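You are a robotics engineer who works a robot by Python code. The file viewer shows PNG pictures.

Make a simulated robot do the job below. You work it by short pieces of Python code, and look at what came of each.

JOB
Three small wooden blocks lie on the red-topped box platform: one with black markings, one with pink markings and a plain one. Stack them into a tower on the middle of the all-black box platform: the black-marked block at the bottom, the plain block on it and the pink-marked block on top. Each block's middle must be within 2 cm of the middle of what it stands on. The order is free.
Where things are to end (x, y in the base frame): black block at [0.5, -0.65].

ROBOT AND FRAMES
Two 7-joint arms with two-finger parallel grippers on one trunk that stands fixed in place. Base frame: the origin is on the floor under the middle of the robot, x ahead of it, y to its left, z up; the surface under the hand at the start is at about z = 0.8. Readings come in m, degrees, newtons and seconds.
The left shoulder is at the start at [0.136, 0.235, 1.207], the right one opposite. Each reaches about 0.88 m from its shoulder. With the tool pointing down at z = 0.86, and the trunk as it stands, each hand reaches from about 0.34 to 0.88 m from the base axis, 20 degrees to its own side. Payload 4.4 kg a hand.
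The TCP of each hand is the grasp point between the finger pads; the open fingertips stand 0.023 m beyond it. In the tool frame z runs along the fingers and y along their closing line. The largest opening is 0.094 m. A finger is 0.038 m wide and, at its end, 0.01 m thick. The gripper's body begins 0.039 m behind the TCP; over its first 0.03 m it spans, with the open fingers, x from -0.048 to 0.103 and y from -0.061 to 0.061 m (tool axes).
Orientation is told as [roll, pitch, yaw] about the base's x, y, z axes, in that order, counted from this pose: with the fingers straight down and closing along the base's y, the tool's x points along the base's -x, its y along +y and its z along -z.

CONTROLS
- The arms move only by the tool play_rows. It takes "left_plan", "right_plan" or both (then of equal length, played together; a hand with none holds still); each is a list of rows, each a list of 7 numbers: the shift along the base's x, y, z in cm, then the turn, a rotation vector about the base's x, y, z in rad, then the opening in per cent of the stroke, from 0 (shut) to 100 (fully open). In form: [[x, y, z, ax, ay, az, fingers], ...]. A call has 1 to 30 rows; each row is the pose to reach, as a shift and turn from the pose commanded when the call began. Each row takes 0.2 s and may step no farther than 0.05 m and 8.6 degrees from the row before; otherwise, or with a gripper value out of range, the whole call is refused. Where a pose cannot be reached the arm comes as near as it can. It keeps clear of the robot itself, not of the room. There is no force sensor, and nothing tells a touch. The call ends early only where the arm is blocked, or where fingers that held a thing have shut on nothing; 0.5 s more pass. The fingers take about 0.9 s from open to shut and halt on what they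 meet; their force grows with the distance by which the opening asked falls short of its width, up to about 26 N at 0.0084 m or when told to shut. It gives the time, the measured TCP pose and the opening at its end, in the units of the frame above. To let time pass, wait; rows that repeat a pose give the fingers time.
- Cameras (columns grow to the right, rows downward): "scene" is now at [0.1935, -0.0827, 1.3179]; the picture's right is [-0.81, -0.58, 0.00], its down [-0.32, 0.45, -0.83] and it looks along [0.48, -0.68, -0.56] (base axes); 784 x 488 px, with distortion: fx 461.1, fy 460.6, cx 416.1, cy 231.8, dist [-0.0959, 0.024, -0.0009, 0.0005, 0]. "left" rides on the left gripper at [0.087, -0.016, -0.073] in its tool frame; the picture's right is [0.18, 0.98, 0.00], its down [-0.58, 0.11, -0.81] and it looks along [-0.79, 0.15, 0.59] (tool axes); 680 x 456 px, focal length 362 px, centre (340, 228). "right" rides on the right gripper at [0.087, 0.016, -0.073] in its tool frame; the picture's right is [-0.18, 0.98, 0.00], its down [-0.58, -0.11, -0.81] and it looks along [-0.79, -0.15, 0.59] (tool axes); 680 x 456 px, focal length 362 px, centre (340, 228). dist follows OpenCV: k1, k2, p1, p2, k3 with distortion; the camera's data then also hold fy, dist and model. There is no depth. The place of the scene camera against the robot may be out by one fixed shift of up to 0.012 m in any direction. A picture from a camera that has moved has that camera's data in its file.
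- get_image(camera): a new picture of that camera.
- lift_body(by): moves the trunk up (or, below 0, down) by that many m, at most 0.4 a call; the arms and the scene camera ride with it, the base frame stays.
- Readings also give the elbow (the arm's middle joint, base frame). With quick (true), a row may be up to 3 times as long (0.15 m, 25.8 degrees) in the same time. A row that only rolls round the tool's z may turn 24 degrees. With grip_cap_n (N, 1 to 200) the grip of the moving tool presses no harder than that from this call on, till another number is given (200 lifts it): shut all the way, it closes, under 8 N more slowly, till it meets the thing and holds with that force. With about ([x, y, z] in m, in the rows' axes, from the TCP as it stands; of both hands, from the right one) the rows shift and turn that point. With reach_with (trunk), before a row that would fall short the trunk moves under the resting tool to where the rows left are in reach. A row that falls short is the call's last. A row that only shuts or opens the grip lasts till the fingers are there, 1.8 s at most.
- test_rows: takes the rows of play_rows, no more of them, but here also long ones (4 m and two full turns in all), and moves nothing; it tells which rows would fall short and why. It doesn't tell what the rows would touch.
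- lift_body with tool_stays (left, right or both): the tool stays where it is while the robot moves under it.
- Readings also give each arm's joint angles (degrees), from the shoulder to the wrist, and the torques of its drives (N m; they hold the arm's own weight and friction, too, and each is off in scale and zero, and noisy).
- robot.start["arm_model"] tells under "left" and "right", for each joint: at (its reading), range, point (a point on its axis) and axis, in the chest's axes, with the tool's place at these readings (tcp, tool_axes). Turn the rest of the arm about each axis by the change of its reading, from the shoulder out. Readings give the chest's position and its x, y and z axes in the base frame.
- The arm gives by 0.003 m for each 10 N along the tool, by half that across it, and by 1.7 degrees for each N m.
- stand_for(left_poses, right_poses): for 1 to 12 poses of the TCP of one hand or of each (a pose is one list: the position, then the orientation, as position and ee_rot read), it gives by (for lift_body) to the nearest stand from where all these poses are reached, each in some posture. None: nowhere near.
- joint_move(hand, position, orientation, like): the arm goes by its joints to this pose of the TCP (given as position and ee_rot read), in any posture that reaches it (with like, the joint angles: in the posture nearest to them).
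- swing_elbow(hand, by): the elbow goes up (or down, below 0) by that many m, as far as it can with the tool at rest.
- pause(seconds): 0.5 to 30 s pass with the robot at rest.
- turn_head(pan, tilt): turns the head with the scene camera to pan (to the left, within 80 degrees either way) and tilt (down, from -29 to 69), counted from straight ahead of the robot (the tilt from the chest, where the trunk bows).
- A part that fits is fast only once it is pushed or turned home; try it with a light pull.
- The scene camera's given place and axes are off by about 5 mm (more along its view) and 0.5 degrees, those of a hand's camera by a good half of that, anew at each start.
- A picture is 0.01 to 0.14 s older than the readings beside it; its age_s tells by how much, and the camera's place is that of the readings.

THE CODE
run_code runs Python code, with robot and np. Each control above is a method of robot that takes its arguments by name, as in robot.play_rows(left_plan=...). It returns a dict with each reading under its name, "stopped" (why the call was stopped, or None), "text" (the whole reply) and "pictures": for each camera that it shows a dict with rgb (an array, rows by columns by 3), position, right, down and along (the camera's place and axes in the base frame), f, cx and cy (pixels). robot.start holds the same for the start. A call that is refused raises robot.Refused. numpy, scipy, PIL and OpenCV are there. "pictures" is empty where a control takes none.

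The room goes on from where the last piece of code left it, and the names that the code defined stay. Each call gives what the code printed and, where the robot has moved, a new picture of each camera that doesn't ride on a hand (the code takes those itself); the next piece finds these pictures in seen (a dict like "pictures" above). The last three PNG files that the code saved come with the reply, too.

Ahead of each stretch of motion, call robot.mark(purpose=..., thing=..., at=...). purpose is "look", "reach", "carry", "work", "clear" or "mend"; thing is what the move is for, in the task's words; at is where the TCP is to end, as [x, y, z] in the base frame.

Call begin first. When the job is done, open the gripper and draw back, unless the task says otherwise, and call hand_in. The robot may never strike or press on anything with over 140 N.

Request:
begin()

```text
The code runs in /workdir/runs/start0.
time_s: 0.0
left_position: [0.5499, -0.0939, 1.25]
left_ee_rot: [0.0, 0.0, 0.0]
left_grip_width: 0.0939
left_joint angles: [117.8, 30.6, -63.0, 86.8, -73.6, 103.7, -94.5]
left_joint torques: [24.8, 7.04, 8.39, -0.1, -0.28, 0.2, 0.17]
left_elbow: [0.4906, 0.2374, 1.3214]
right_position: [0.4283, -0.4926, 1.258]
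right_ee_rot: [0.0, 0.0, 0.0]
right_grip_width: 0.0939
right_joint angles: [-8.5, 99.8, 52.9, 109.0, 111.2, -115.2, 27.8]
right_joint torques: [6.86, 17.5, 10.1, -1.91, 0.0, -0.25, 0.03]
right_elbow: [0.1396, -0.6101, 1.2636]
trunk travel left (down, up): [-0.194, 0.194]
chest position: [0.0911, 0.0009, 1.1856]
chest axes: [[0.9726, 0.0, -0.2323], [0.0, 1.0, 0.0], [0.2323, 0.0, 0.9726]]
head pan, tilt: [-54.4, 33.8]
at 0 s; pictures: scene
```

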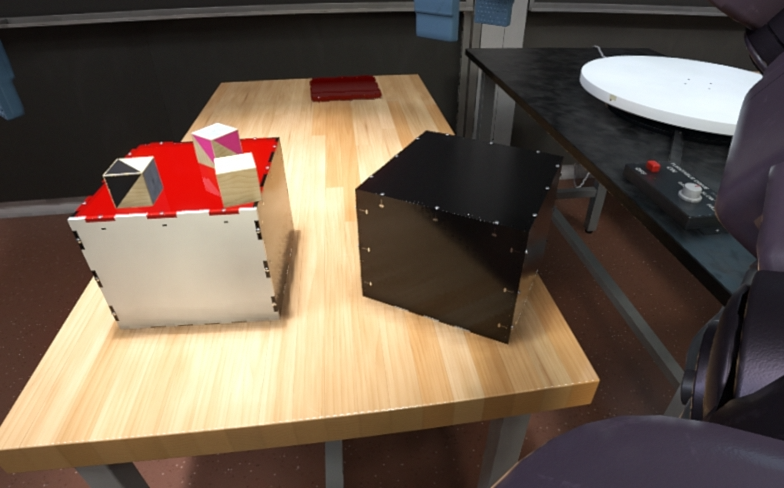

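```python
from PIL import Image
import cv2, json
print({k:(v if k not in('pictures',) else list(v)) for k,v in robot.start.items()})
P={}
for c in ['scene','left','right']:
    r=robot.get_image(camera=c)
    p=r['pictures'][c]; P[c]=p
    print(c,{k:v for k,v in p.items() if k!='rgb'})
Image.fromarray(P['left']['rgb']).save('l.png');Image.fromarray(P['right']['rgb']).save('r.png')
Image.fromarray(P['scene']['rgb']).crop((50,100,310,340)).resize((1300,1200),Image.BICUBIC).save('s.png')
```

```text
{'stopped': None, 'text': 'time_s: 0.0\nleft_position: [0.5499, -0.0939, 1.25]\nleft_ee_rot: [0.0, 0.0, 0.0]\nleft_grip_width: 0.0939\nleft_joint angles: [117.8, 30.6, -63.0, 86.8, -73.6, 103.7, -94.5]\nleft_joint torques: [24.8, 7.04, 8.39, -0.1, -0.28, 0.2, 0.17]\nleft_elbow: [0.4906, 0.2374, 1.3214]\nright_position: [0.4283, -0.4926, 1.258]\nright_ee_rot: [0.0, 0.0, 0.0]\nright_grip_width: 0.0939\nright_joint angles: [-8.5, 99.8, 52.9, 109.0, 111.2, -115.2, 27.8]\nright_joint torques: [6.86, 17.5, 10.1, -1.91, 0.0, -0.25, 0.03]\nright_elbow: [0.1396, -0.6101, 1.2636]\ntrunk travel left (down, up): [-0.194, 0.194]\nchest position: [0.0911, 0.0009, 1.1856]\nchest axes: [[0.9726, 0.0, -0.2323], [0.0, 1.0, 0.0], [0.2323, 0.0, 0.9726]]\nhead pan, tilt: [-54.4, 33.8]', 'time_s': 0.0, 'left_position': [0.5499, -0.0939, 1.25], 'left_ee_rot': [0.0, 0.0, 0.0], 'left_grip_width': 0.0939, 'left_joint angles': [117.8, 30.6, -63.0, 86.8, -73.6, 103.7, -94.5], 'left_joint torques': [24.8, 7.04, 8.39, -0.1, -0.28, 0.2, 0.17], 'left_elbow': [0.4906, 0.2374, 1.3214], 'right_position': [0.4283, -0.4926, 1.258], 'right_ee_rot': [0.0, 0.0, 0.0], 'right_grip_width': 0.0939, 'right_joint angles': [-8.5, 99.8, 52.9, 109.0, 111.2, -115.2, 27.8], 'right_joint torques': [6.86, 17.5, 10.1, -1.91, 0.0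, -0.25, 0.03], 'right_elbow': [0.1396, -0.6101, 1.2636], 'trunk travel left (down, up)': [-0.194, 0.194], 'chest position': [0.0911, 0.0009, 1.1856], 'chest axes': [[0.9726, 0.0, -0.2323], [0.0, 1.0, 0.0], [0.2323, 0.0, 0.9726]], 'head pan, tilt': [-54.4, 33.8], 'pictures': ['scene', 'right', 'left'], 'arm_model': {'left': {'at': [117.8, 30.59, -62.95, 86.78, -73.55, 103.7, -94.49], 'range': [[-66.0, 170.0], [-23.0, 147.0], [-147.0, 147.0], [2.0, 144.0], [-164.0, 164.0], [-115.0, 115.0], [-172.0, 172.0]], 'point': [[0.02, 0.1708, 0.0], [0.0393, 0.2353, 0.0306], [0.136, 0.2451, 0.087], [0.3606, 0.2371, 0.2255], [0.39, 0.1345, 0.2684], [0.3944, -0.0931, 0.3267], [0.4072, -0.0931, 0.2732]], 'axis': [[0.0, -0.9553, -0.2955], [-0.4663, -0.2614, 0.8451], [-0.8605, -0.0874, -0.5019], [0.5086, -0.2043, -0.8364], [-0.019, 0.9686, -0.2481], [0.9696, 0.0784, 0.2319], [-0.2326, 0.0001, 0.9726]], 'slides': [False, False, False, False, False, False, False], 'tcp': [0.4321, -0.0931, 0.1692], 'tool_axes': [[-0.9726, -0.0001, -0.2326], [-0.0001, 1.0, -0.0001], [0.2326, -0.0001, -0.9726]]}, 'right': {'at': [-8.47, 99.78, 52.93, 109.0, 111.18, -115.17, 27.81], 'range': [[-66.0, 170.0], [-23.0, 147.0], [-147.0, 147.0], [2.0, 144.0], [-164.0, 164.0], [-115.0, 115.0], [-172.0, 172.0]], 'point': [[0.02, -0.1708, 0.0], [0.0168, -0.2447, 0.0002], [0.0146, -0.3554, 0.0195], [0.0323, -0.6101, 0.0863], [0.1143, -0.5919, 0.1649], [0.2741, -0.4928, 0.3059], [0.2869, -0.4928, 0.2524]], 'axis': [[0.0, -0.9553, 0.2955], [-0.9891, 0.0435, 0.1408], [-0.019, -0.985, 0.1713], [-0.7011, 0.1352, 0.7001], [0.6801, 0.4216, 0.5997], [0.4529, -0.8849, 0.1084], [0.2324, -0.0002, -0.9726]], 'slides': [False, False, False, False, False, False, False], 'tcp': [0.3118, -0.4929, 0.1483], 'tool_axes': [[-0.9726, 0.001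, -0.2324], [0.001, 1.0, 0.0], [0.2324, -0.0002, -0.9726]]}}}
scene {'position': array([ 0.1935, -0.0827,  1.3179]), 'right': array([-0.8132, -0.5819,  0.    ]), 'down': array([-0.3234,  0.452 , -0.8313]), 'along': array([ 0.4838, -0.6761, -0.5558]), 'f': 461.1, 'cx': 416.1, 'cy': 231.8, 'fy': 460.6, 'dist': array([-0.0959,  0.024 , -0.0009,  0.0005,  0.    ]), 'model': 'radial', 'age_s': 0.035}
left {'position': array([ 0.4617, -0.1093,  1.3244]), 'right': array([-1.840e-01,  9.829e-01, -3.000e-04]), 'down': array([0.5811, 0.1091, 0.8065]), 'along': array([ 0.7927,  0.1482, -0.5912]), 'f': 362.5, 'cx': 340.0, 'cy': 228.0, 'age_s': 0.038}
right {'position': array([ 0.3401, -0.4763,  1.3315]), 'right': array([0.186 , 0.9825, 0.0012]), 'down': array([ 0.5815, -0.1112,  0.8059]), 'along': array([ 0.792 , -0.1492, -0.592 ]), 'f': 362.5, 'cx': 340.0, 'cy': 228.0, 'age_s': 0.029}
at 0 s; pictures: l.png, r.png, s.png
```

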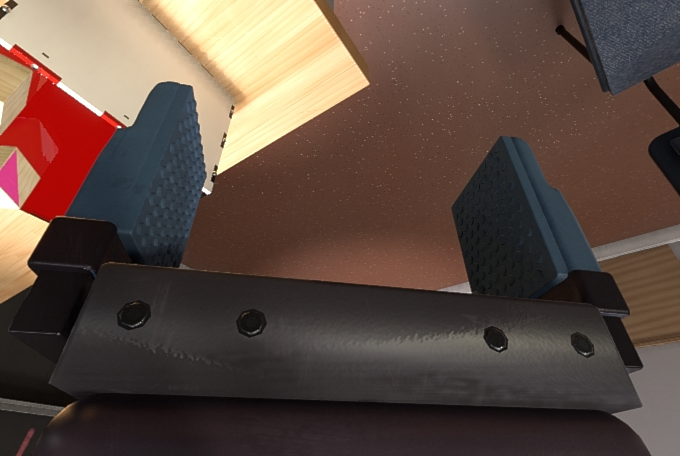

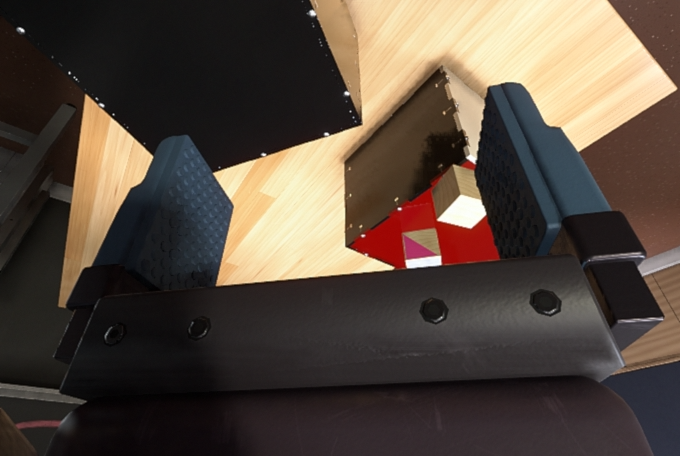

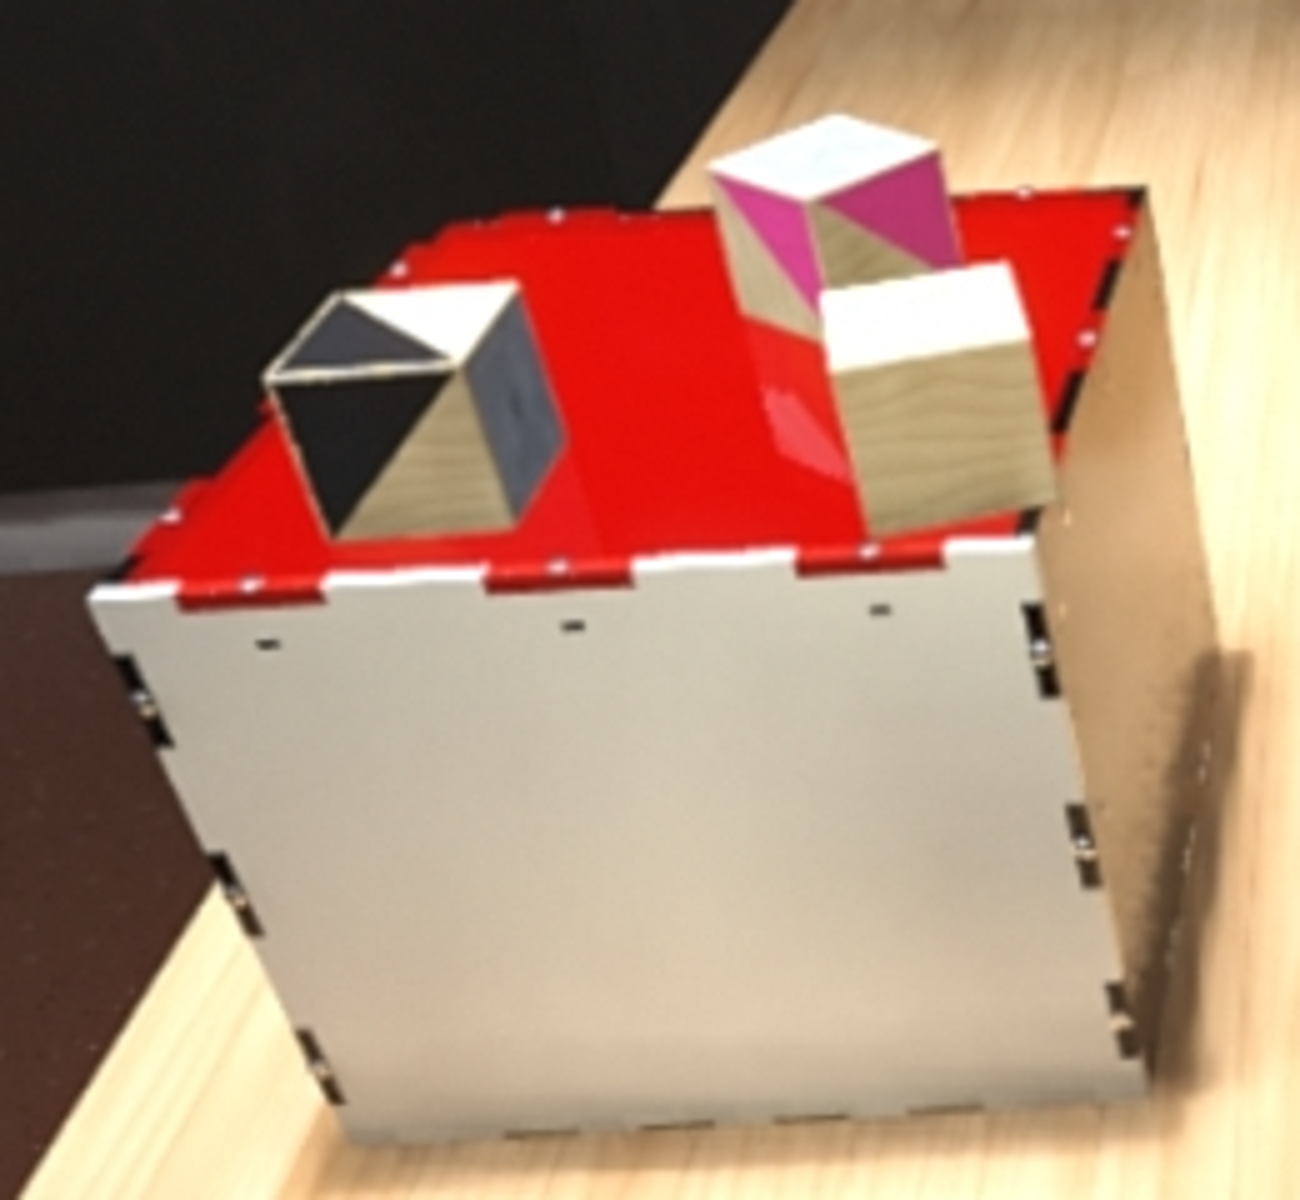

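```python
from PIL import ImageDraw
from scipy.spatial.transform import Rotation as Rot
def ray(p,u,v):
    if 'dist' in p:
        K=np.array([[p['f'],0,p['cx']],[0,p['fy'],p['cy']],[0,0,1]])
        x,y=cv2.undistortPointsIter(np.array([[[u,v]]],float),K,np.array(p['dist']),None,None,(3,50,1e-9))[0,0]
    else: x,y=(u-p['cx'])/p['f'],(v-p['cy'])/p['f']
    d=p['along']+x*p['right']+y*p['down']
    return np.array(p['position']),d/np.linalg.norm(d)
def proj(p,X):
    X=np.atleast_2d(X)-p['position']
    z=X@p['along'];x=X@p['right']/z;y=X@p['down']/z
    if 'dist' in p:
        k1,k2,p1,p2,k3=p['dist'];r2=x*x+y*y;s=1+k1*r2+k2*r2**2+k3*r2**3
        x,y=x*s+2*p1*x*y+p2*(r2+2*x*x),y*s+p1*(r2+2*y*y)+2*p2*x*y
    return np.stack([p['cx']+p['f']*x,p['cy']+p.get('fy',p['f'])*y],1)
def onz(p,u,v,z):
    o,d=ray(p,u,v);return o+d*(z-o[2])/d[2]
def tri(*obs):
    A=np.zeros((3,3));b=np.zeros(3);rs=[ray(*o) for o in obs]
    for o,d in rs:
        M=np.eye(3)-np.outer(d,d);A+=M;b+=M@o
    X=np.linalg.solve(A,b)
    return X.round(4),[round(float(np.linalg.norm(np.cross(X-o,d))),4) for o,d in rs]
def zoom(p,box,name,s=6,gamma=1,pts=None,lines=None,step=10):
    a=(255*(p['rgb']/255.)**gamma).astype(np.uint8)
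    im=Image.fromarray(a).crop(box);im=im.resize((im.width*s,im.height*s),Image.BICUBIC);d=ImageDraw.Draw(im)
    T=lambda u,v:((u-box[0]+.5)*s,(v-box[1]+.5)*s)
    for u in range(-(-box[0]//step)*step,box[2],step):
        x=T(u,0)[0];d.line([x,0,x,8],fill='cyan');d.text((x+2,8),str(u),fill='cyan')
    for v in range(-(-box[1]//step)*step,box[3],step):
        y=T(0,v)[1];d.line([0,y,8,y],fill='cyan');d.text((10,y-4),str(v),fill='cyan')
    if pts is not None:
        for u,v in pts:
            x,y=T(u,v);d.ellipse([x-3,y-3,x+3,y+3],outline='lime')
    if lines is not None:
        for a_,b_ in lines: d.line([*T(*a_),*T(*b_)],fill='lime')
    im.save(name)
zoom(P['right'],(330,50,520,280),'a.png',5)
zoom(P['scene'],(345,115,575,355),'b.png',5,0.55)
zoom(P['left'],(0,0,250,240),'c.png',5)
```

```text
at 0 s; pictures: a.png, b.png, c.png
```

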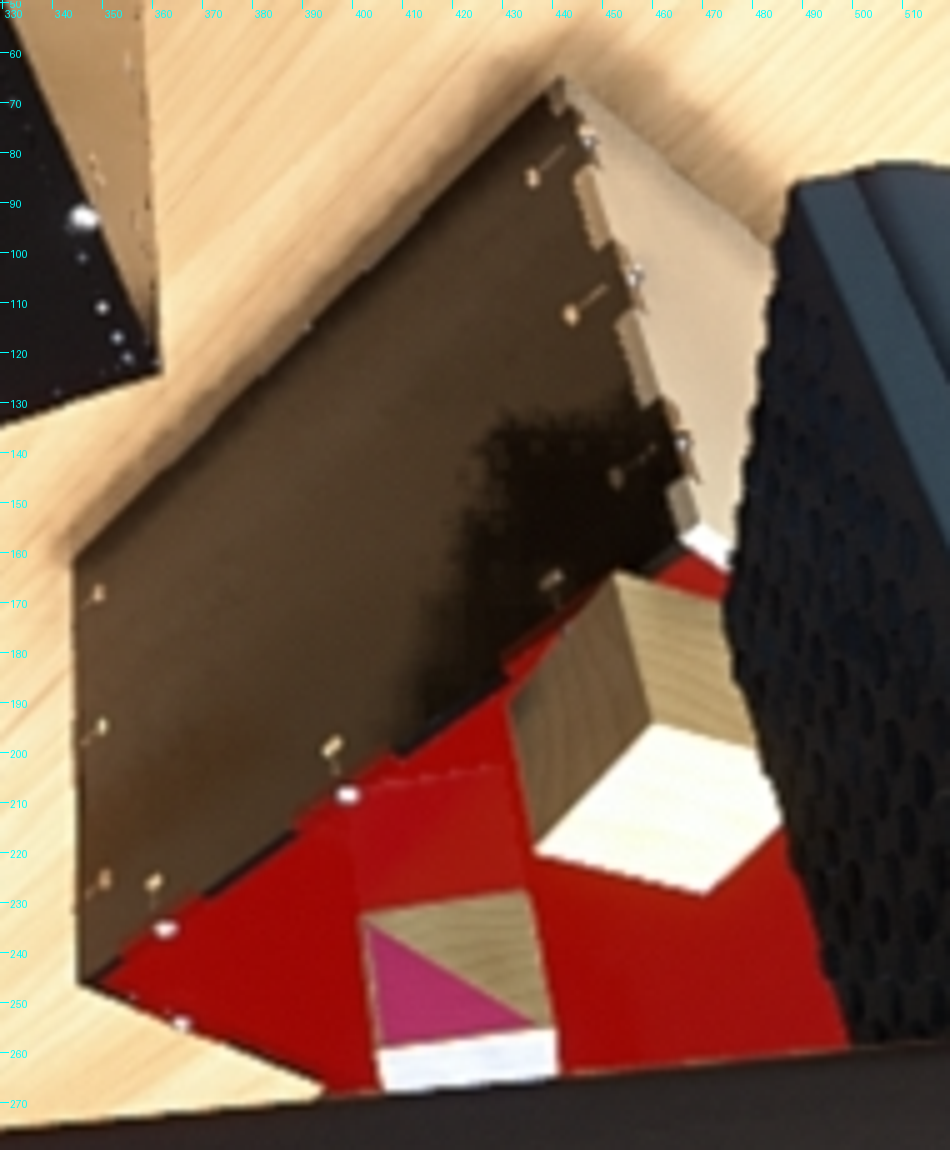

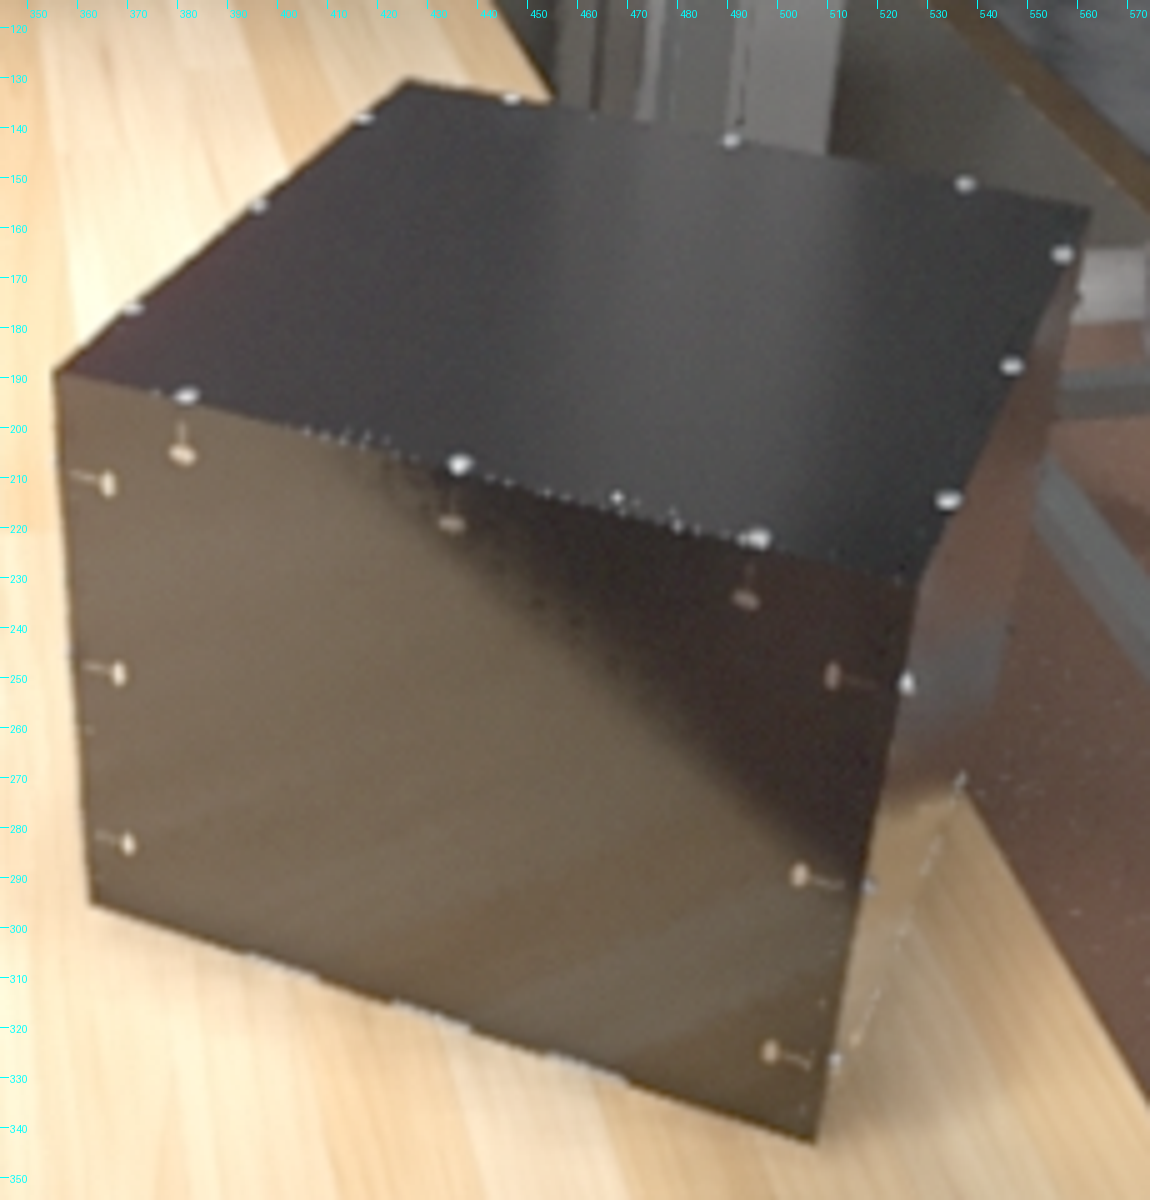

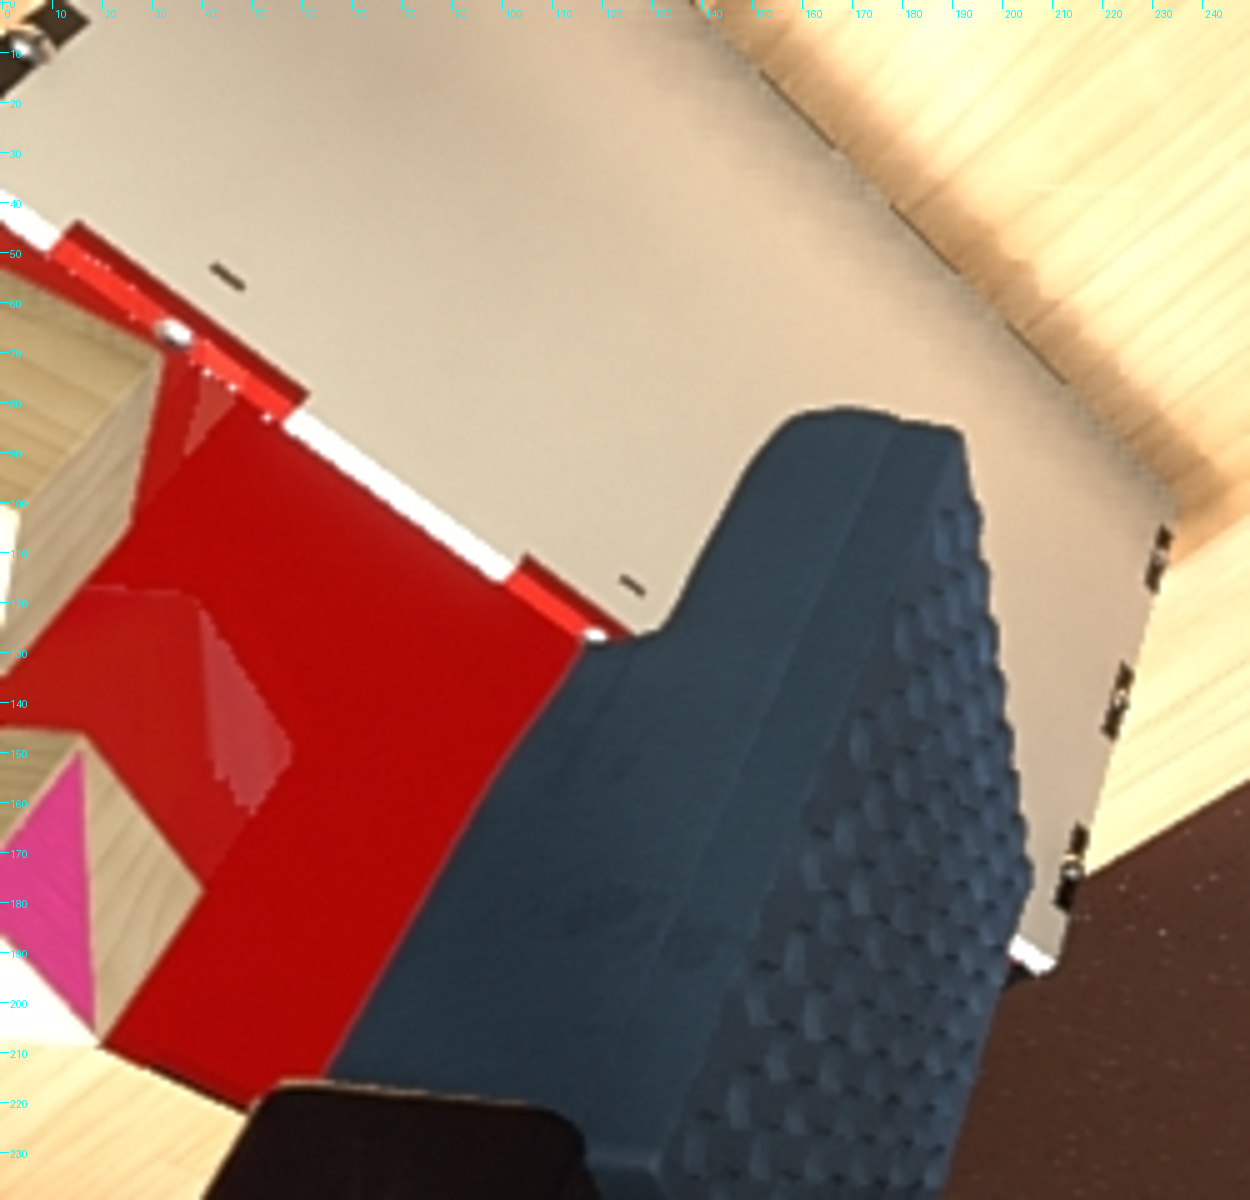

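```python
S,L,R=P['scene'],P['left'],P['right']
s=lambda x,y:(S,50+x/5-.5,100+y/5-.5)
sb=lambda x,y:(S,345+x/5-.5,115+y/5-.5)
r=lambda x,y:(R,330+x/5-.5,50+y/5-.5)
l=lambda x,y:(L,x/5-.5,y/5-.5)
print('red near right top',tri(s(1037,543),r(697,524)))
print('red far right top',tri(s(1146,186),r(79,984)))
print('red near right bottom',tri(s(1147,1095),r(560,77)))
print('red near left top',tri(s(88,598),l(1057,966)))
print('red near left bot',tri(s(352,1145),l(1178,500)))
print('screw',tri(s(868,551),l(174,333)),tri(s(558,567),l(594,636)))
print('plain near right top',tri(s(1030,338),r(652,723)))
print('plain far right top',tri(s(1007,262),r(534,853)))
print('plain far left top',tri(s(820,291),r(706,895)))
print('plain near right bot',tri(s(1057,497),r(614,570)))
print('plain near left bot',tri(s(872,536),l(163,354)))
print('plain near left top',tri(s(832,371),l(18,511)))
print('pink near top',tri(s(808,200),r(555,1027)))
print('pink right top',tri(s(940,150),r(378,1047)))
print('pink left top',tri(s(710,167),l(100,1045)))
print('pink left bot',tri(s(745,314),l(204,888)))
print('pink near bot',tri(r(528,890),l(84,735)))
print('black box',tri(sb(53,372),r(-5,-5)),tri(sb(406,77),r(161,374)))
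for z in (1.0,1.01,1.02):
    print(z,[onz(*sb(*q),z).round(4) for q in [(53,372),(406,77),(1092,208),(920,585)]])
```

```text
red near right top (array([ 0.6598, -0.3798,  1.0096]), [0.0033, 0.0033])
red far right top (array([ 0.8265, -0.5579,  1.0104]), [0.0037, 0.0037])
red near right bottom (array([ 0.6637, -0.3782,  0.8088]), [0.0041, 0.0041])
red near left top (array([ 0.8176, -0.2044,  1.0272]), [0.0007, 0.0007])
red near left bot (array([ 0.8167, -0.205 ,  0.8379]), [0.0013, 0.0013])
screw (array([ 0.6817, -0.3425,  1.0205]), [0.0001, 0.0001]) (array([ 0.7348, -0.2873,  1.0243]), [0.0002, 0.0002])
plain near right top (array([ 0.6727, -0.3984,  1.0579]), [0.0031, 0.0031])
plain far right top (array([ 0.7156, -0.424 ,  1.0591]), [0.003, 0.003])
plain far left top (array([ 0.74  , -0.3807,  1.0605]), [0.0031, 0.0031])
plain near right bot (array([ 0.6726, -0.3977,  1.01  ]), [0.0044, 0.0044])
plain near left bot (array([ 0.6863, -0.3466,  1.0209]), [0.0006, 0.0006])
plain near left top (array([ 0.6864, -0.3472,  1.0675]), [0.0009, 0.0009])
pink near top (array([ 0.7991, -0.4162,  1.0603]), [0.0036, 0.0036])
pink right top (array([ 0.8039, -0.4661,  1.0584]), [0.0037, 0.0037])
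pink left top (array([ 0.8369, -0.4055,  1.0678]), [0.0015, 0.0015])
pink left bot (array([ 0.8325, -0.4022,  1.0224]), [0.001, 0.001])
pink near bot (array([ 0.7988, -0.4171,  1.0086]), [0.0006, 0.0006])
black box (array([ 0.541 , -0.4968,  1.0113]), [0.0419, 0.0419]) (array([ 0.4836, -0.4929,  1.1297]), [0.0105, 0.0105])
1.0 [array([ 0.6069, -0.5089,  1.    ]), array([ 0.6549, -0.7582,  1.    ]), array([ 0.4033, -0.7971,  1.    ]), array([ 0.3565, -0.5515,  1.    ])]
1.01 [array([ 0.5939, -0.4955,  1.01  ]), array([ 0.6404, -0.737 ,  1.01  ]), array([ 0.3967, -0.7746,  1.01  ]), array([ 0.3514, -0.5368,  1.01  ])]
1.02 [array([ 0.5809, -0.4821,  1.02  ]), array([ 0.6259, -0.7157,  1.02  ]), array([ 0.3901, -0.7521,  1.02  ]), array([ 0.3462, -0.5221,  1.02  ])]
at 0 s; pictures: none, as the robot has not moved
```

```python
zoom(R,(0,0,380,200),'a.png',4,0.6)
zoom(S,(90,110,290,230),'b.png',8,1.3)
zoom(S,(0,340,620,488),'c.png',2,1,step=20)
```

```text
at 0 s; pictures: a.png, b.png, c.png
```

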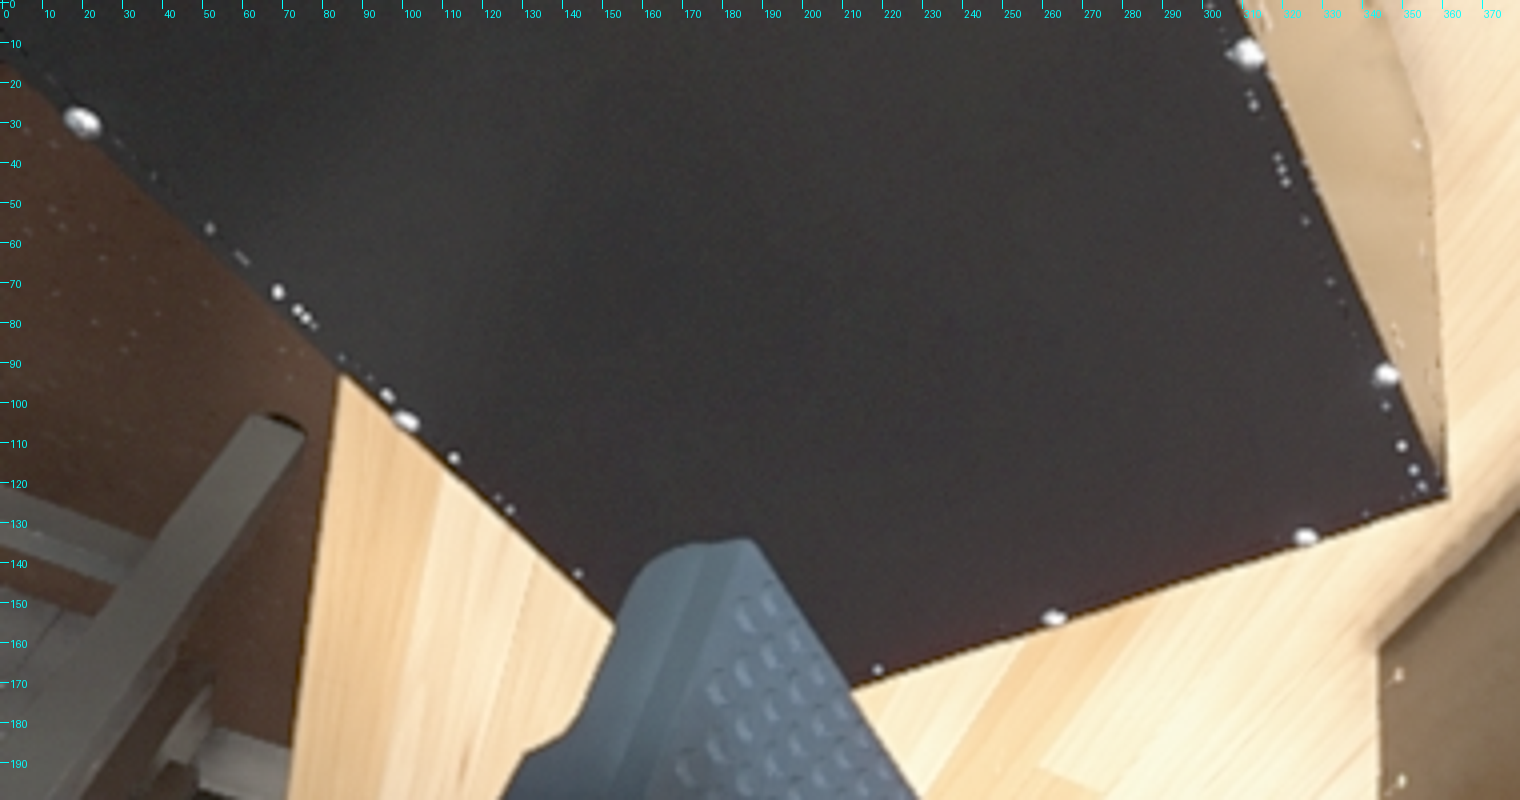

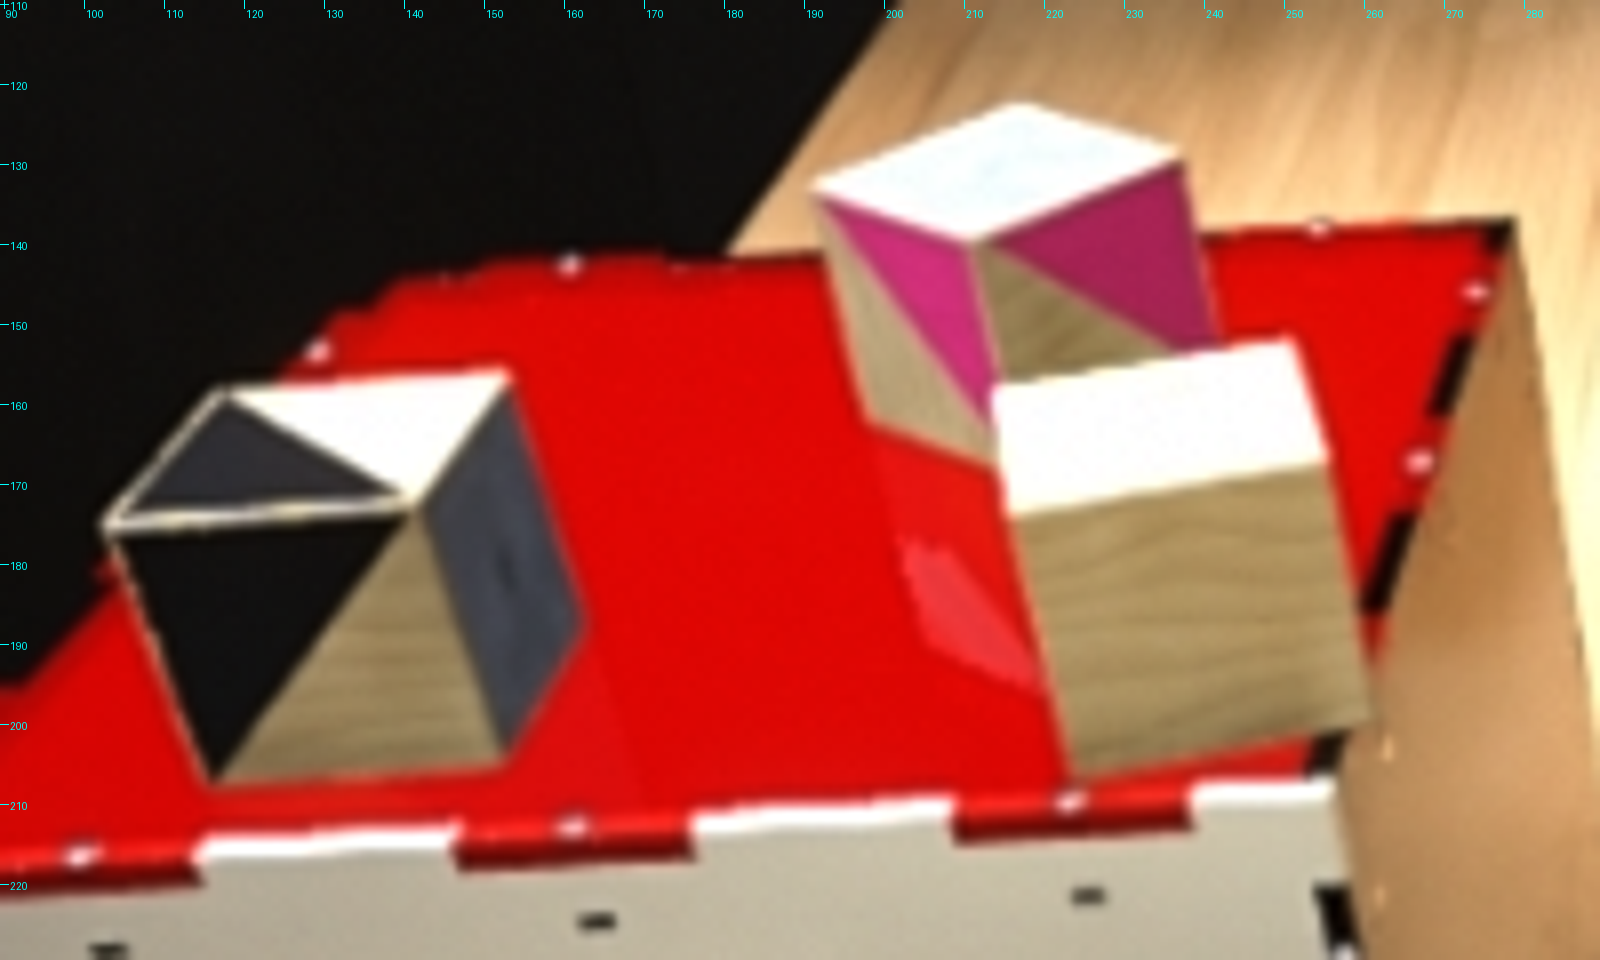

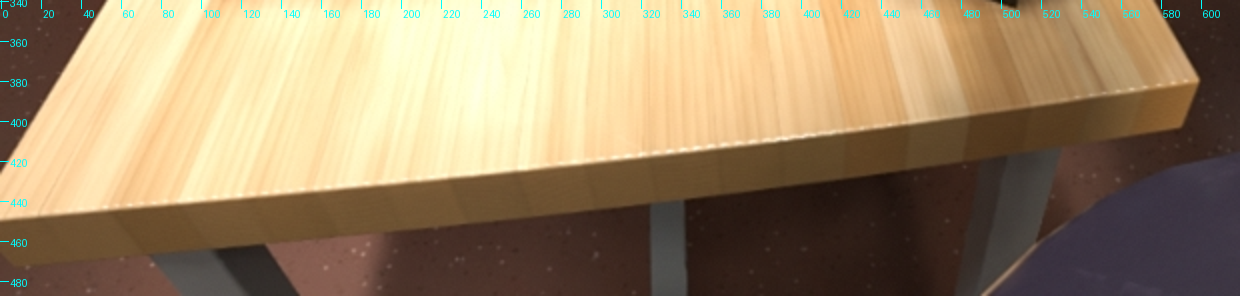

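```python
from scipy.optimize import least_squares
z8=lambda x,y:('S',90+x/8-.5,110+y/8-.5)
s=lambda x,y:('S',50+x/5-.5,100+y/5-.5)
sb=lambda x,y:('S',345+x/5-.5,115+y/5-.5)
r=lambda x,y:('R',330+x/5-.5,50+y/5-.5)
r4=lambda x,y:('R',x/4-.5,y/4-.5)
l=lambda x,y:('L',x/5-.5,y/5-.5)
PIC={'S':(S,'scene'),'L':(L,'left'),'R':(R,'right')}
# parameters
par0=dict(zt=.805,hr=.2,hb=.2,
 red_x=.82,red_y=-.38,red_a=np.radians(-45),red_w=.24,red_d=.24,
 blk_x=.5,blk_y=-.65,blk_a=np.radians(10),blk_w=.25,blk_d=.25,
 K_x=.8,K_y=-.29,K_a=np.radians(-45),K_s=.05,
 W_x=.705,W_y=-.39,W_a=np.radians(-30),W_s=.05,
 P_x=.825,P_y=-.44,P_a=np.radians(5),P_s=.05)
for c in ['scene','left','right']:
    for i in range(6): par0[f'{c}{i}']=0.
def corner(q,n,i,j,k):
    if n in('red','blk'): w,d,z0,h=q[n+'_w'],q[n+'_d'],q['zt'],q['hr' if n=='red' else 'hb']
    else: w=d=h=q[n+'_s'];z0=q['zt']+q['hr']
    a=q[n+'_a'];c,sn=np.cos(a),np.sin(a)
    return np.array([q[n+'_x']+c*i*w/2-sn*j*d/2,q[n+'_y']+sn*i*w/2+c*j*d/2,z0+k*h])
def cam(q,p,c):
    p=dict(p);M=np.stack([p['right'],p['down'],p['along']],1)
    p['position']=p['position']+M@np.array([q[f'{c}{i}'] for i in range(3)])
    M=M@Rot.from_rotvec([q[f'{c}{i}'] for i in range(3,6)]).as_matrix()
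    p['right'],p['down'],p['along']=M.T;return p
OBS=[(('red',-1,-1,1),[z8(1336,795),r(697,524)]),(('red',1,-1,1),[z8(1518,216),r(79,984)]),(('red',-1,-1,0),[s(1147,1095),r(560,77)]),
(('red',1,-1,0),[r(73,560)]),
(('red',-1,1,1),[s(88,598),l(1057,966)]),(('red',-1,1,0),[s(352,1145),l(1178,500)]),
(('blk',1,1,1),[sb(53,372),r4(1449,497)]),(('blk',1,-1,1),[sb(406,77)]),(('blk',-1,-1,1),[sb(1092,208)]),(('blk',-1,1,1),[sb(920,585)]),
(('blk',1,1,0),[sb(90,905)]),(('blk',-1,1,0),[sb(817,1146)]),
(('W',-1,-1,1),[z8(1328,461),r(652,723)]),(('W',1,-1,1),[z8(1295,339),r(534,853)]),(('W',1,1,1),[z8(991,387),r(706,895)]),(('W',-1,1,1),[z8(1009,517),l(18,511)]),
(('W',-1,-1,0),[z8(1372,718),r(614,570)]),(('W',-1,1,0),[z8(1074,781),l(163,354)]),(('W',1,-1,0),[r(506,706)]),(('W',1,1,0),[l(131,524)]),
(('P',-1,1,1),[z8(971,241),r(555,1027)]),(('P',-1,-1,1),[z8(1184,154),r(378,1047)]),(('P',1,1,1),[z8(810,186),l(100,1045)]),(('P',1,-1,1),[z8(1020,100)]),
(('P',1,1,0),[z8(868,420),l(204,888)]),(('P',-1,1,0),[r(528,890),l(84,735)]),(('P',-1,-1,0),[r(360,914)]),
(('K',-1,1,1),[z8(102,526)]),(('K',-1,-1,1),[z8(418,505)]),(('K',1,-1,1),[z8(511,372)]),(('K',1,1,1),[z8(217,391)]),
(('K',-1,1,0),[z8(210,787)]),(('K',-1,-1,0),[z8(506,765)]),(('K',1,-1,0),[z8(587,622)])]
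# free points (screws, table corner)
FREE=[[r4(1306,537),sb(131,307)],[r4(1054,618),sb(258,205)],[r4(1386,374),sb(187,396)],[r4(1248,53),sb(460,464)],[r4(406,421),sb(731,140)],[r4(82,122),sb(965,184)],
[z8(1070,801),l(174,333)],[z8(573,826),l(594,636)],[z8(1420,461),r(348,794)],[z8(1476,291),r(165,929)],[z8(1318,227),r(182,1023)],[('R',677,91),('L',368.5,84)]]
def fit(q0):
    keys=list(q0)
    def res(x):
        q=dict(zip(keys,x));C={k:cam(q,*v) for k,v in PIC.items()};o=[]
        for m,ob in OBS:
            X=corner(q,*m)
            for c,u,v in ob:o+=list((proj(C[c],X)[0]-[u,v])/.6)
        for ob in FREE:
            A=np.zeros((3,3));b=np.zeros(3)
            for c,u,v in ob:
                oo,d=ray(C[c],u,v);M=np.eye(3)-np.outer(d,d);A+=M;b+=M@oo
            X=np.linalg.solve(A,b)
            for c,u,v in ob:o+=list((proj(C[c],X)[0]-[u,v])/.6)
        for c,sp,sr in(('scene',.007,.4),('left',.002,.25),('right',.002,.25)):
            o+=[q[f'{c}{i}']/sp for i in range(3)]+[q[f'{c}{i}']/np.radians(sr) for i in range(3,6)]
        return np.array(o)
    f=least_squares(res,[q0[k] for k in keys],loss='soft_l1',f_scale=2,x_scale=.01)
    sd=np.sqrt(np.diag(np.linalg.pinv(f.jac.T@f.jac)))
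    for k,v,e in zip(keys,f.x,sd):
        if k.endswith('_a') or k[-1] in'345':print(k,round(np.degrees(v),2),round(np.degrees(e),2),end=' | ')
        else:print(k,round(v,4),round(e,4),end=' | ')
    print('\nrms',np.sqrt((f.fun**2).mean()),abs(f.fun).max())
    return dict(zip(keys,f.x)),f
Q,f=fit(par0);print(f.fun.round(1))
```

```text
zt 0.8015 0.005 | hr 0.202 0.0019 | hb 0.2015 0.0021 | red_x 0.8349 0.0045 | red_y -0.3848 0.0023 | red_a -47.1 0.25 | red_w 0.247 0.0025 | red_d 0.2495 0.0023 | blk_x 0.4933 0.0023 | blk_y -0.6447 0.0038 | blk_a 11.04 0.28 | blk_w 0.2483 0.0023 | blk_d 0.2478 0.0033 | K_x 0.8169 0.0044 | K_y -0.2989 0.0021 | K_a -44.6 0.69 | K_s 0.05 0.0006 | W_x 0.7056 0.0033 | W_y -0.3893 0.002 | W_a -30.35 0.42 | W_s 0.0502 0.0005 | P_x 0.8276 0.0044 | P_y -0.4401 0.0024 | P_a 3.41 0.62 | P_s 0.05 0.0006 | scene0 0.0029 0.0024 | scene1 0.0008 0.0026 | scene2 -0.0026 0.0028 | scene3 -0.36 0.14 | scene4 0.27 0.18 | scene5 -0.79 0.14 | left0 -0.0007 0.0019 | left1 -0.0006 0.0017 | left2 0.0017 0.0019 | left3 0.02 0.17 | left4 0.23 0.2 | left5 0.28 0.18 | right0 0.0004 0.002 | right1 0.0006 0.0017 | right2 -0.0015 0.0018 | right3 0.24 0.15 | right4 -0.06 0.18 | right5 -0.13 0.16 | 
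rms 0.5225180968368762 1.9653556033167565
[-1.  -0.6  0.3  0.6 -0.4 -0.1 -0.6  0.3  1.   0.  -0.4 -0.7  0.2 -0.7
 -0.3  0.1 -1.  -1.1 -0.3 -0.4  0.9  0.5  0.  -0.5  0.2 -0.4 -0.1 -0.
  0.1  0.   0.3  0.2 -0.  -0.4 -0.4 -0.3 -0.3 -0.7  0.4  0.6 -1.2  0.2
  0.5 -0.7 -0.3  0.5 -0.5 -1.2 -0.2 -0.8 -0.4  0.9  1.3  1.3 -0.3  0.7
  0.1  0.5  0.3 -1.  -0.  -1.1 -0.7  1.4 -0.3 -0.3 -0.7  0.6  0.1 -0.1
  0.1  1.3 -0.3 -0.2  0.1 -0.4  0.6  0.9  0.3  0.3  0.1 -0.1 -0.6 -0.2
  0.7 -0.6  0.4 -0.4  0.7 -0.3 -0.3 -0.9 -0.4 -0.1  0.1  0.4 -0.4  0.3
  0.   0.   0.4  0.6  0.3  0.5  0.4  0.2  0.   0.   0.   0.   0.1  0.2
  0.1  0.1  0.   0.  -0.  -0.  -0.1 -0.1 -0.1 -0.   0.   0.  -0.1 -0.
  0.1 -0.1  0.2 -0.1  0.2 -0.1  0.2 -0.1  0.2  0.2  0.1  0.3  0.1  0.1
  0.1  0.2  0.2  0.2  0.1  0.3  0.2 -0.4 -0.2  0.3  0.4  0.1 -0.4 -0.9
  0.7 -2.  -0.4 -0.3  0.8  0.1  0.9  1.1  0.2  0.3 -0.8  1.  -0.2 -0.5]
at 0 s; pictures: none, as the robot has not moved
```

```python
st=robot.start
cur=dict(p=np.array(st['right_position']),yaw=0.,g=100.)
def rows_abs(poses):
    return [[*((np.array(p[:3])-cur['p'])*100).round(3).tolist(),0,0,float(np.radians(p[3]-cur['yaw'])),float(p[4])] for p in poses]
T=[.497,-.648]
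seq=[[.806,-.288,1.105,-44.6,100],[.817,-.299,1.035,-44.6,100],[.817,-.299,1.12,-44.6,100],[*T,1.1,11,100],[*T,1.035,11,100],[*T,1.12,11,100],
[.7056,-.389,1.11,-30,100],[.7056,-.389,1.035,-30,100],[*T,1.13,11,100],[*T,1.085,11,100],[*T,1.17,11,100],[.828,-.44,1.11,3.4,100],[.828,-.44,1.035,3.4,100],[*T,1.18,11,100],[*T,1.135,11,100],[*T,1.24,11,100]]
print(robot.test_rows(right_plan=rows_abs(seq))['text'])
```

```text
right hand would fall short: row 1, 2, 3, 4, 8, 12, 13, 14 (row 1: joint 1, 2 at its end (1 is at the shoulder); short by 0.133 m and 13.0 degrees; another posture of the arm reaches the last pose; with reach_with the robot looks for a place from which the rows are in reach)
at 0 s; pictures: scene
```

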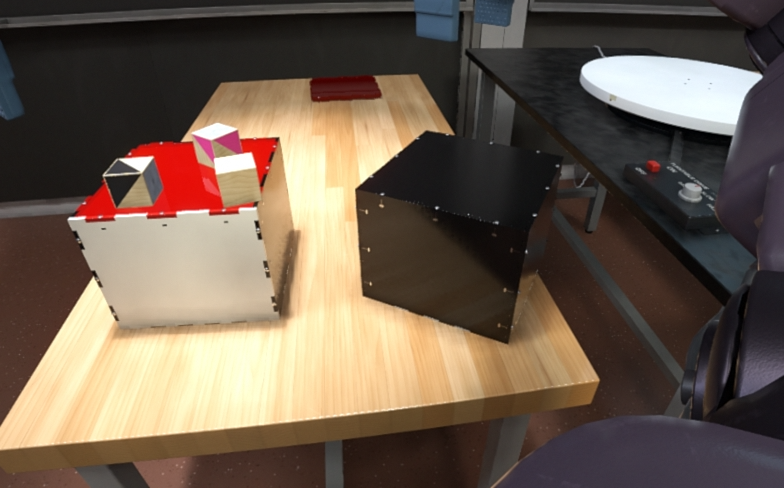

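```python
AM=st['arm_model']
CP=np.array(st['chest position']);CA=np.array(st['chest axes'])
def fk(h,q,CP=CP,CA=CA,full=False):
    m=AM[h];Rm=np.eye(3);t=np.zeros(3);pts=[]
    for i in range(7):
        a=np.array(m['axis'][i]);a=a/np.linalg.norm(a);p=np.array(m['point'][i])
        pts.append(Rm@p+t)
        Ri=cv2.Rodrigues(a*np.radians(q[i]-m['at'][i]))[0]
        t=t+Rm@(p-Ri@p);Rm=Rm@Ri
    tcp=Rm@np.array(m['tcp'])+t;ax=Rm@np.array(m['tool_axes']).T
    B=CA.T
    if full:return CP+B@tcp,B@ax,[CP+B@p for p in pts]
    return CP+B@tcp,B@ax
for h in('left','right'):
    a,b,c=fk(h,AM[h]['at'],full=True);print(a,b.round(3),np.array(c).round(3))
R0=np.diag([-1.,1,-1])
def Rt(rpy):return Rot.from_euler('xyz',rpy,degrees=True).as_matrix()@R0
def ik(h,p,rpy,q0,w=1e-5,**k):
    rg=np.array(AM[h]['range']);Rg=Rt(rpy);q0=np.clip(q0,rg[:,0]+.01,rg[:,1]-.01)
    def res(q):
        a,b=fk(h,q,**k);return np.r_[a-p,.2*cv2.Rodrigues(b@Rg.T)[0].ravel(),w*(q-q0)]
    f=least_squares(res,q0,bounds=(rg[:,0],rg[:,1]),diff_step=1e-4,max_nfev=60);return f.x,np.linalg.norm(f.fun[:6])
rng=np.random.default_rng(0);rg=np.array(AM['right']['range'])
for pose in [seq[1],seq[12],seq[4]]:
    print(pose)
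    for i in range(14):
        q,e=ik('right',pose[:3],[0,0,pose[3]],rng.uniform(rg[:,0],rg[:,1]))
        if e<.03:print(q.round(),round(e,4),fk('right',q,full=True)[2][3].round(3))
print(robot.stand_for(right_poses=[[*p[:3],0,0,p[3]] for p in [seq[i] for i in (0,1,2,4,7,11,12,15)]])['text'])
```

```text
[ 0.55066562 -0.0922      1.24978709] [[-1. -0.  0.]
 [-0.  1. -0.]
 [-0. -0. -1.]] [[ 0.111  0.172  1.181]
 [ 0.136  0.236  1.206]
 [ 0.244  0.246  1.239]
 [ 0.494  0.238  1.321]
 [ 0.533  0.135  1.356]
 [ 0.551 -0.092  1.412]
 [ 0.551 -0.092  1.357]]
[ 0.42880677 -0.492       1.25740544] [[-1.     0.001  0.   ]
 [ 0.001  1.    -0.   ]
 [-0.    -0.    -1.   ]] [[ 0.111 -0.17   1.181]
 [ 0.107 -0.244  1.182]
 [ 0.11  -0.354  1.201]
 [ 0.143 -0.609  1.262]
 [ 0.241 -0.591  1.319]
 [ 0.429 -0.492  1.419]
 [ 0.429 -0.492  1.364]]
[0.817, -0.299, 1.035, -44.6, 100]
[ 117.   43. -135.   48.  144.  -68.   53.] 0.0 [ 0.487 -0.331  1.3  ]
[ 119.   13.  145.   48. -125.  -74.   19.] 0.0 [ 0.501 -0.177  1.274]
[109.   4. 110.  48. -92. -88.  14.] 0.0 [ 0.503 -0.151  1.205]
[  80.   36.  -22.   48. -133.  108. -123.] 0.0 [ 0.485 -0.351  1.111]
[  89.   46.  -58.   48. -100.   95. -116.] 0.0 [ 0.482 -0.385  1.174]
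[  99.   49.  -85.   48.  -79.   85. -116.] 0.0 [ 0.482 -0.384  1.224]
[ 110.   47. -115.   48.  -54.   74. -121.] 0.0 [ 0.484 -0.36   1.274]
[ 100.   25.   46.    2.  151.   96. -141.] 0.0297 [ 0.509 -0.283  1.22 ]
[ 101.   49.  -90.   48.  -75.   83. -116.] 0.0 [ 0.482 -0.382  1.233]
[ 102.   49.  -93.   48.  -72.   81. -117.] 0.0 [ 0.482 -0.38   1.239]
[  81.   37.  -26.   48.   51. -107.   59.] 0.0 [ 0.484 -0.356  1.117]
[0.828, -0.44, 1.035, 3.4, 100]
[ 97.  36.  48.   2. 150.  91. 160.] 0.0006 [ 0.493 -0.355  1.22 ]
[ 89.  41. -25.  19.  46. -97. -12.] 0.0 [ 0.49  -0.363  1.176]
[ 88.  38.  -4.  19.  26. -99. -15.] 0.0 [ 0.493 -0.355  1.17 ]
[ 106.   42. -147.   19.  -19.   80.  163.] 0.0 [ 0.494 -0.351  1.227]
[ 95.  28.  75.  20. 123.  96. 152.] 0.0 [ 0.503 -0.318  1.18 ]
[ 98.  36.  79.   2. -61. -90. -21.] 0.0006 [ 0.49  -0.364  1.21 ]
[  88.   36.    6.   19.   15. -100.  -17.] 0.0 [ 0.494 -0.35   1.168]
[106.  32. 147.  19.  49.  83. 153.] 0.0 [ 0.503 -0.321  1.219]
[104.  30. 131.  20.  65.  85. 151.] 0.0001 [ 0.504 -0.316  1.212]
[103.  29. 123.  20.  74.  87. 150.] 0.0001 [ 0.505 -0.314  1.208]
[  89.   40.  -21.   19. -137.   98.  167.] 0.0 [ 0.491 -0.362  1.175]
[  92.   56.  -72.   43.  -90.   86. -172.] 0.0273 [ 0.457 -0.434  1.202]
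[0.497, -0.648, 1.035, 11, 100]
[-27. 110.  21.  87. -69.  72. 165.] 0.0 [ 0.168 -0.596  1.295]
[ 50. 111. -57.  91. -70.  71. 165.] 0.0 [ 0.17  -0.597  1.3  ]
[  88.   23.   94.   92.  -77. -105. -106.] 0.0 [ 0.496 -0.31   1.116]
[ 68. 111. -75.  92. 109. -71. -15.] 0.0 [ 0.169 -0.597  1.3  ]
[ 69. 111. -75.  92. 109. -71. -15.] 0.0 [ 0.169 -0.597  1.3  ]
[ 84. 111. -90.  92. 108. -71. -15.] 0.0 [ 0.169 -0.597  1.299]
[142.  57. 147.  90.  24.  44. 103.] 0.0 [ 0.381 -0.416  1.428]
[104.  27. 110.  92.  88.  87.  72.] 0.0 [ 0.507 -0.301  1.214]
by: None
at 0 s; pictures: scene
```

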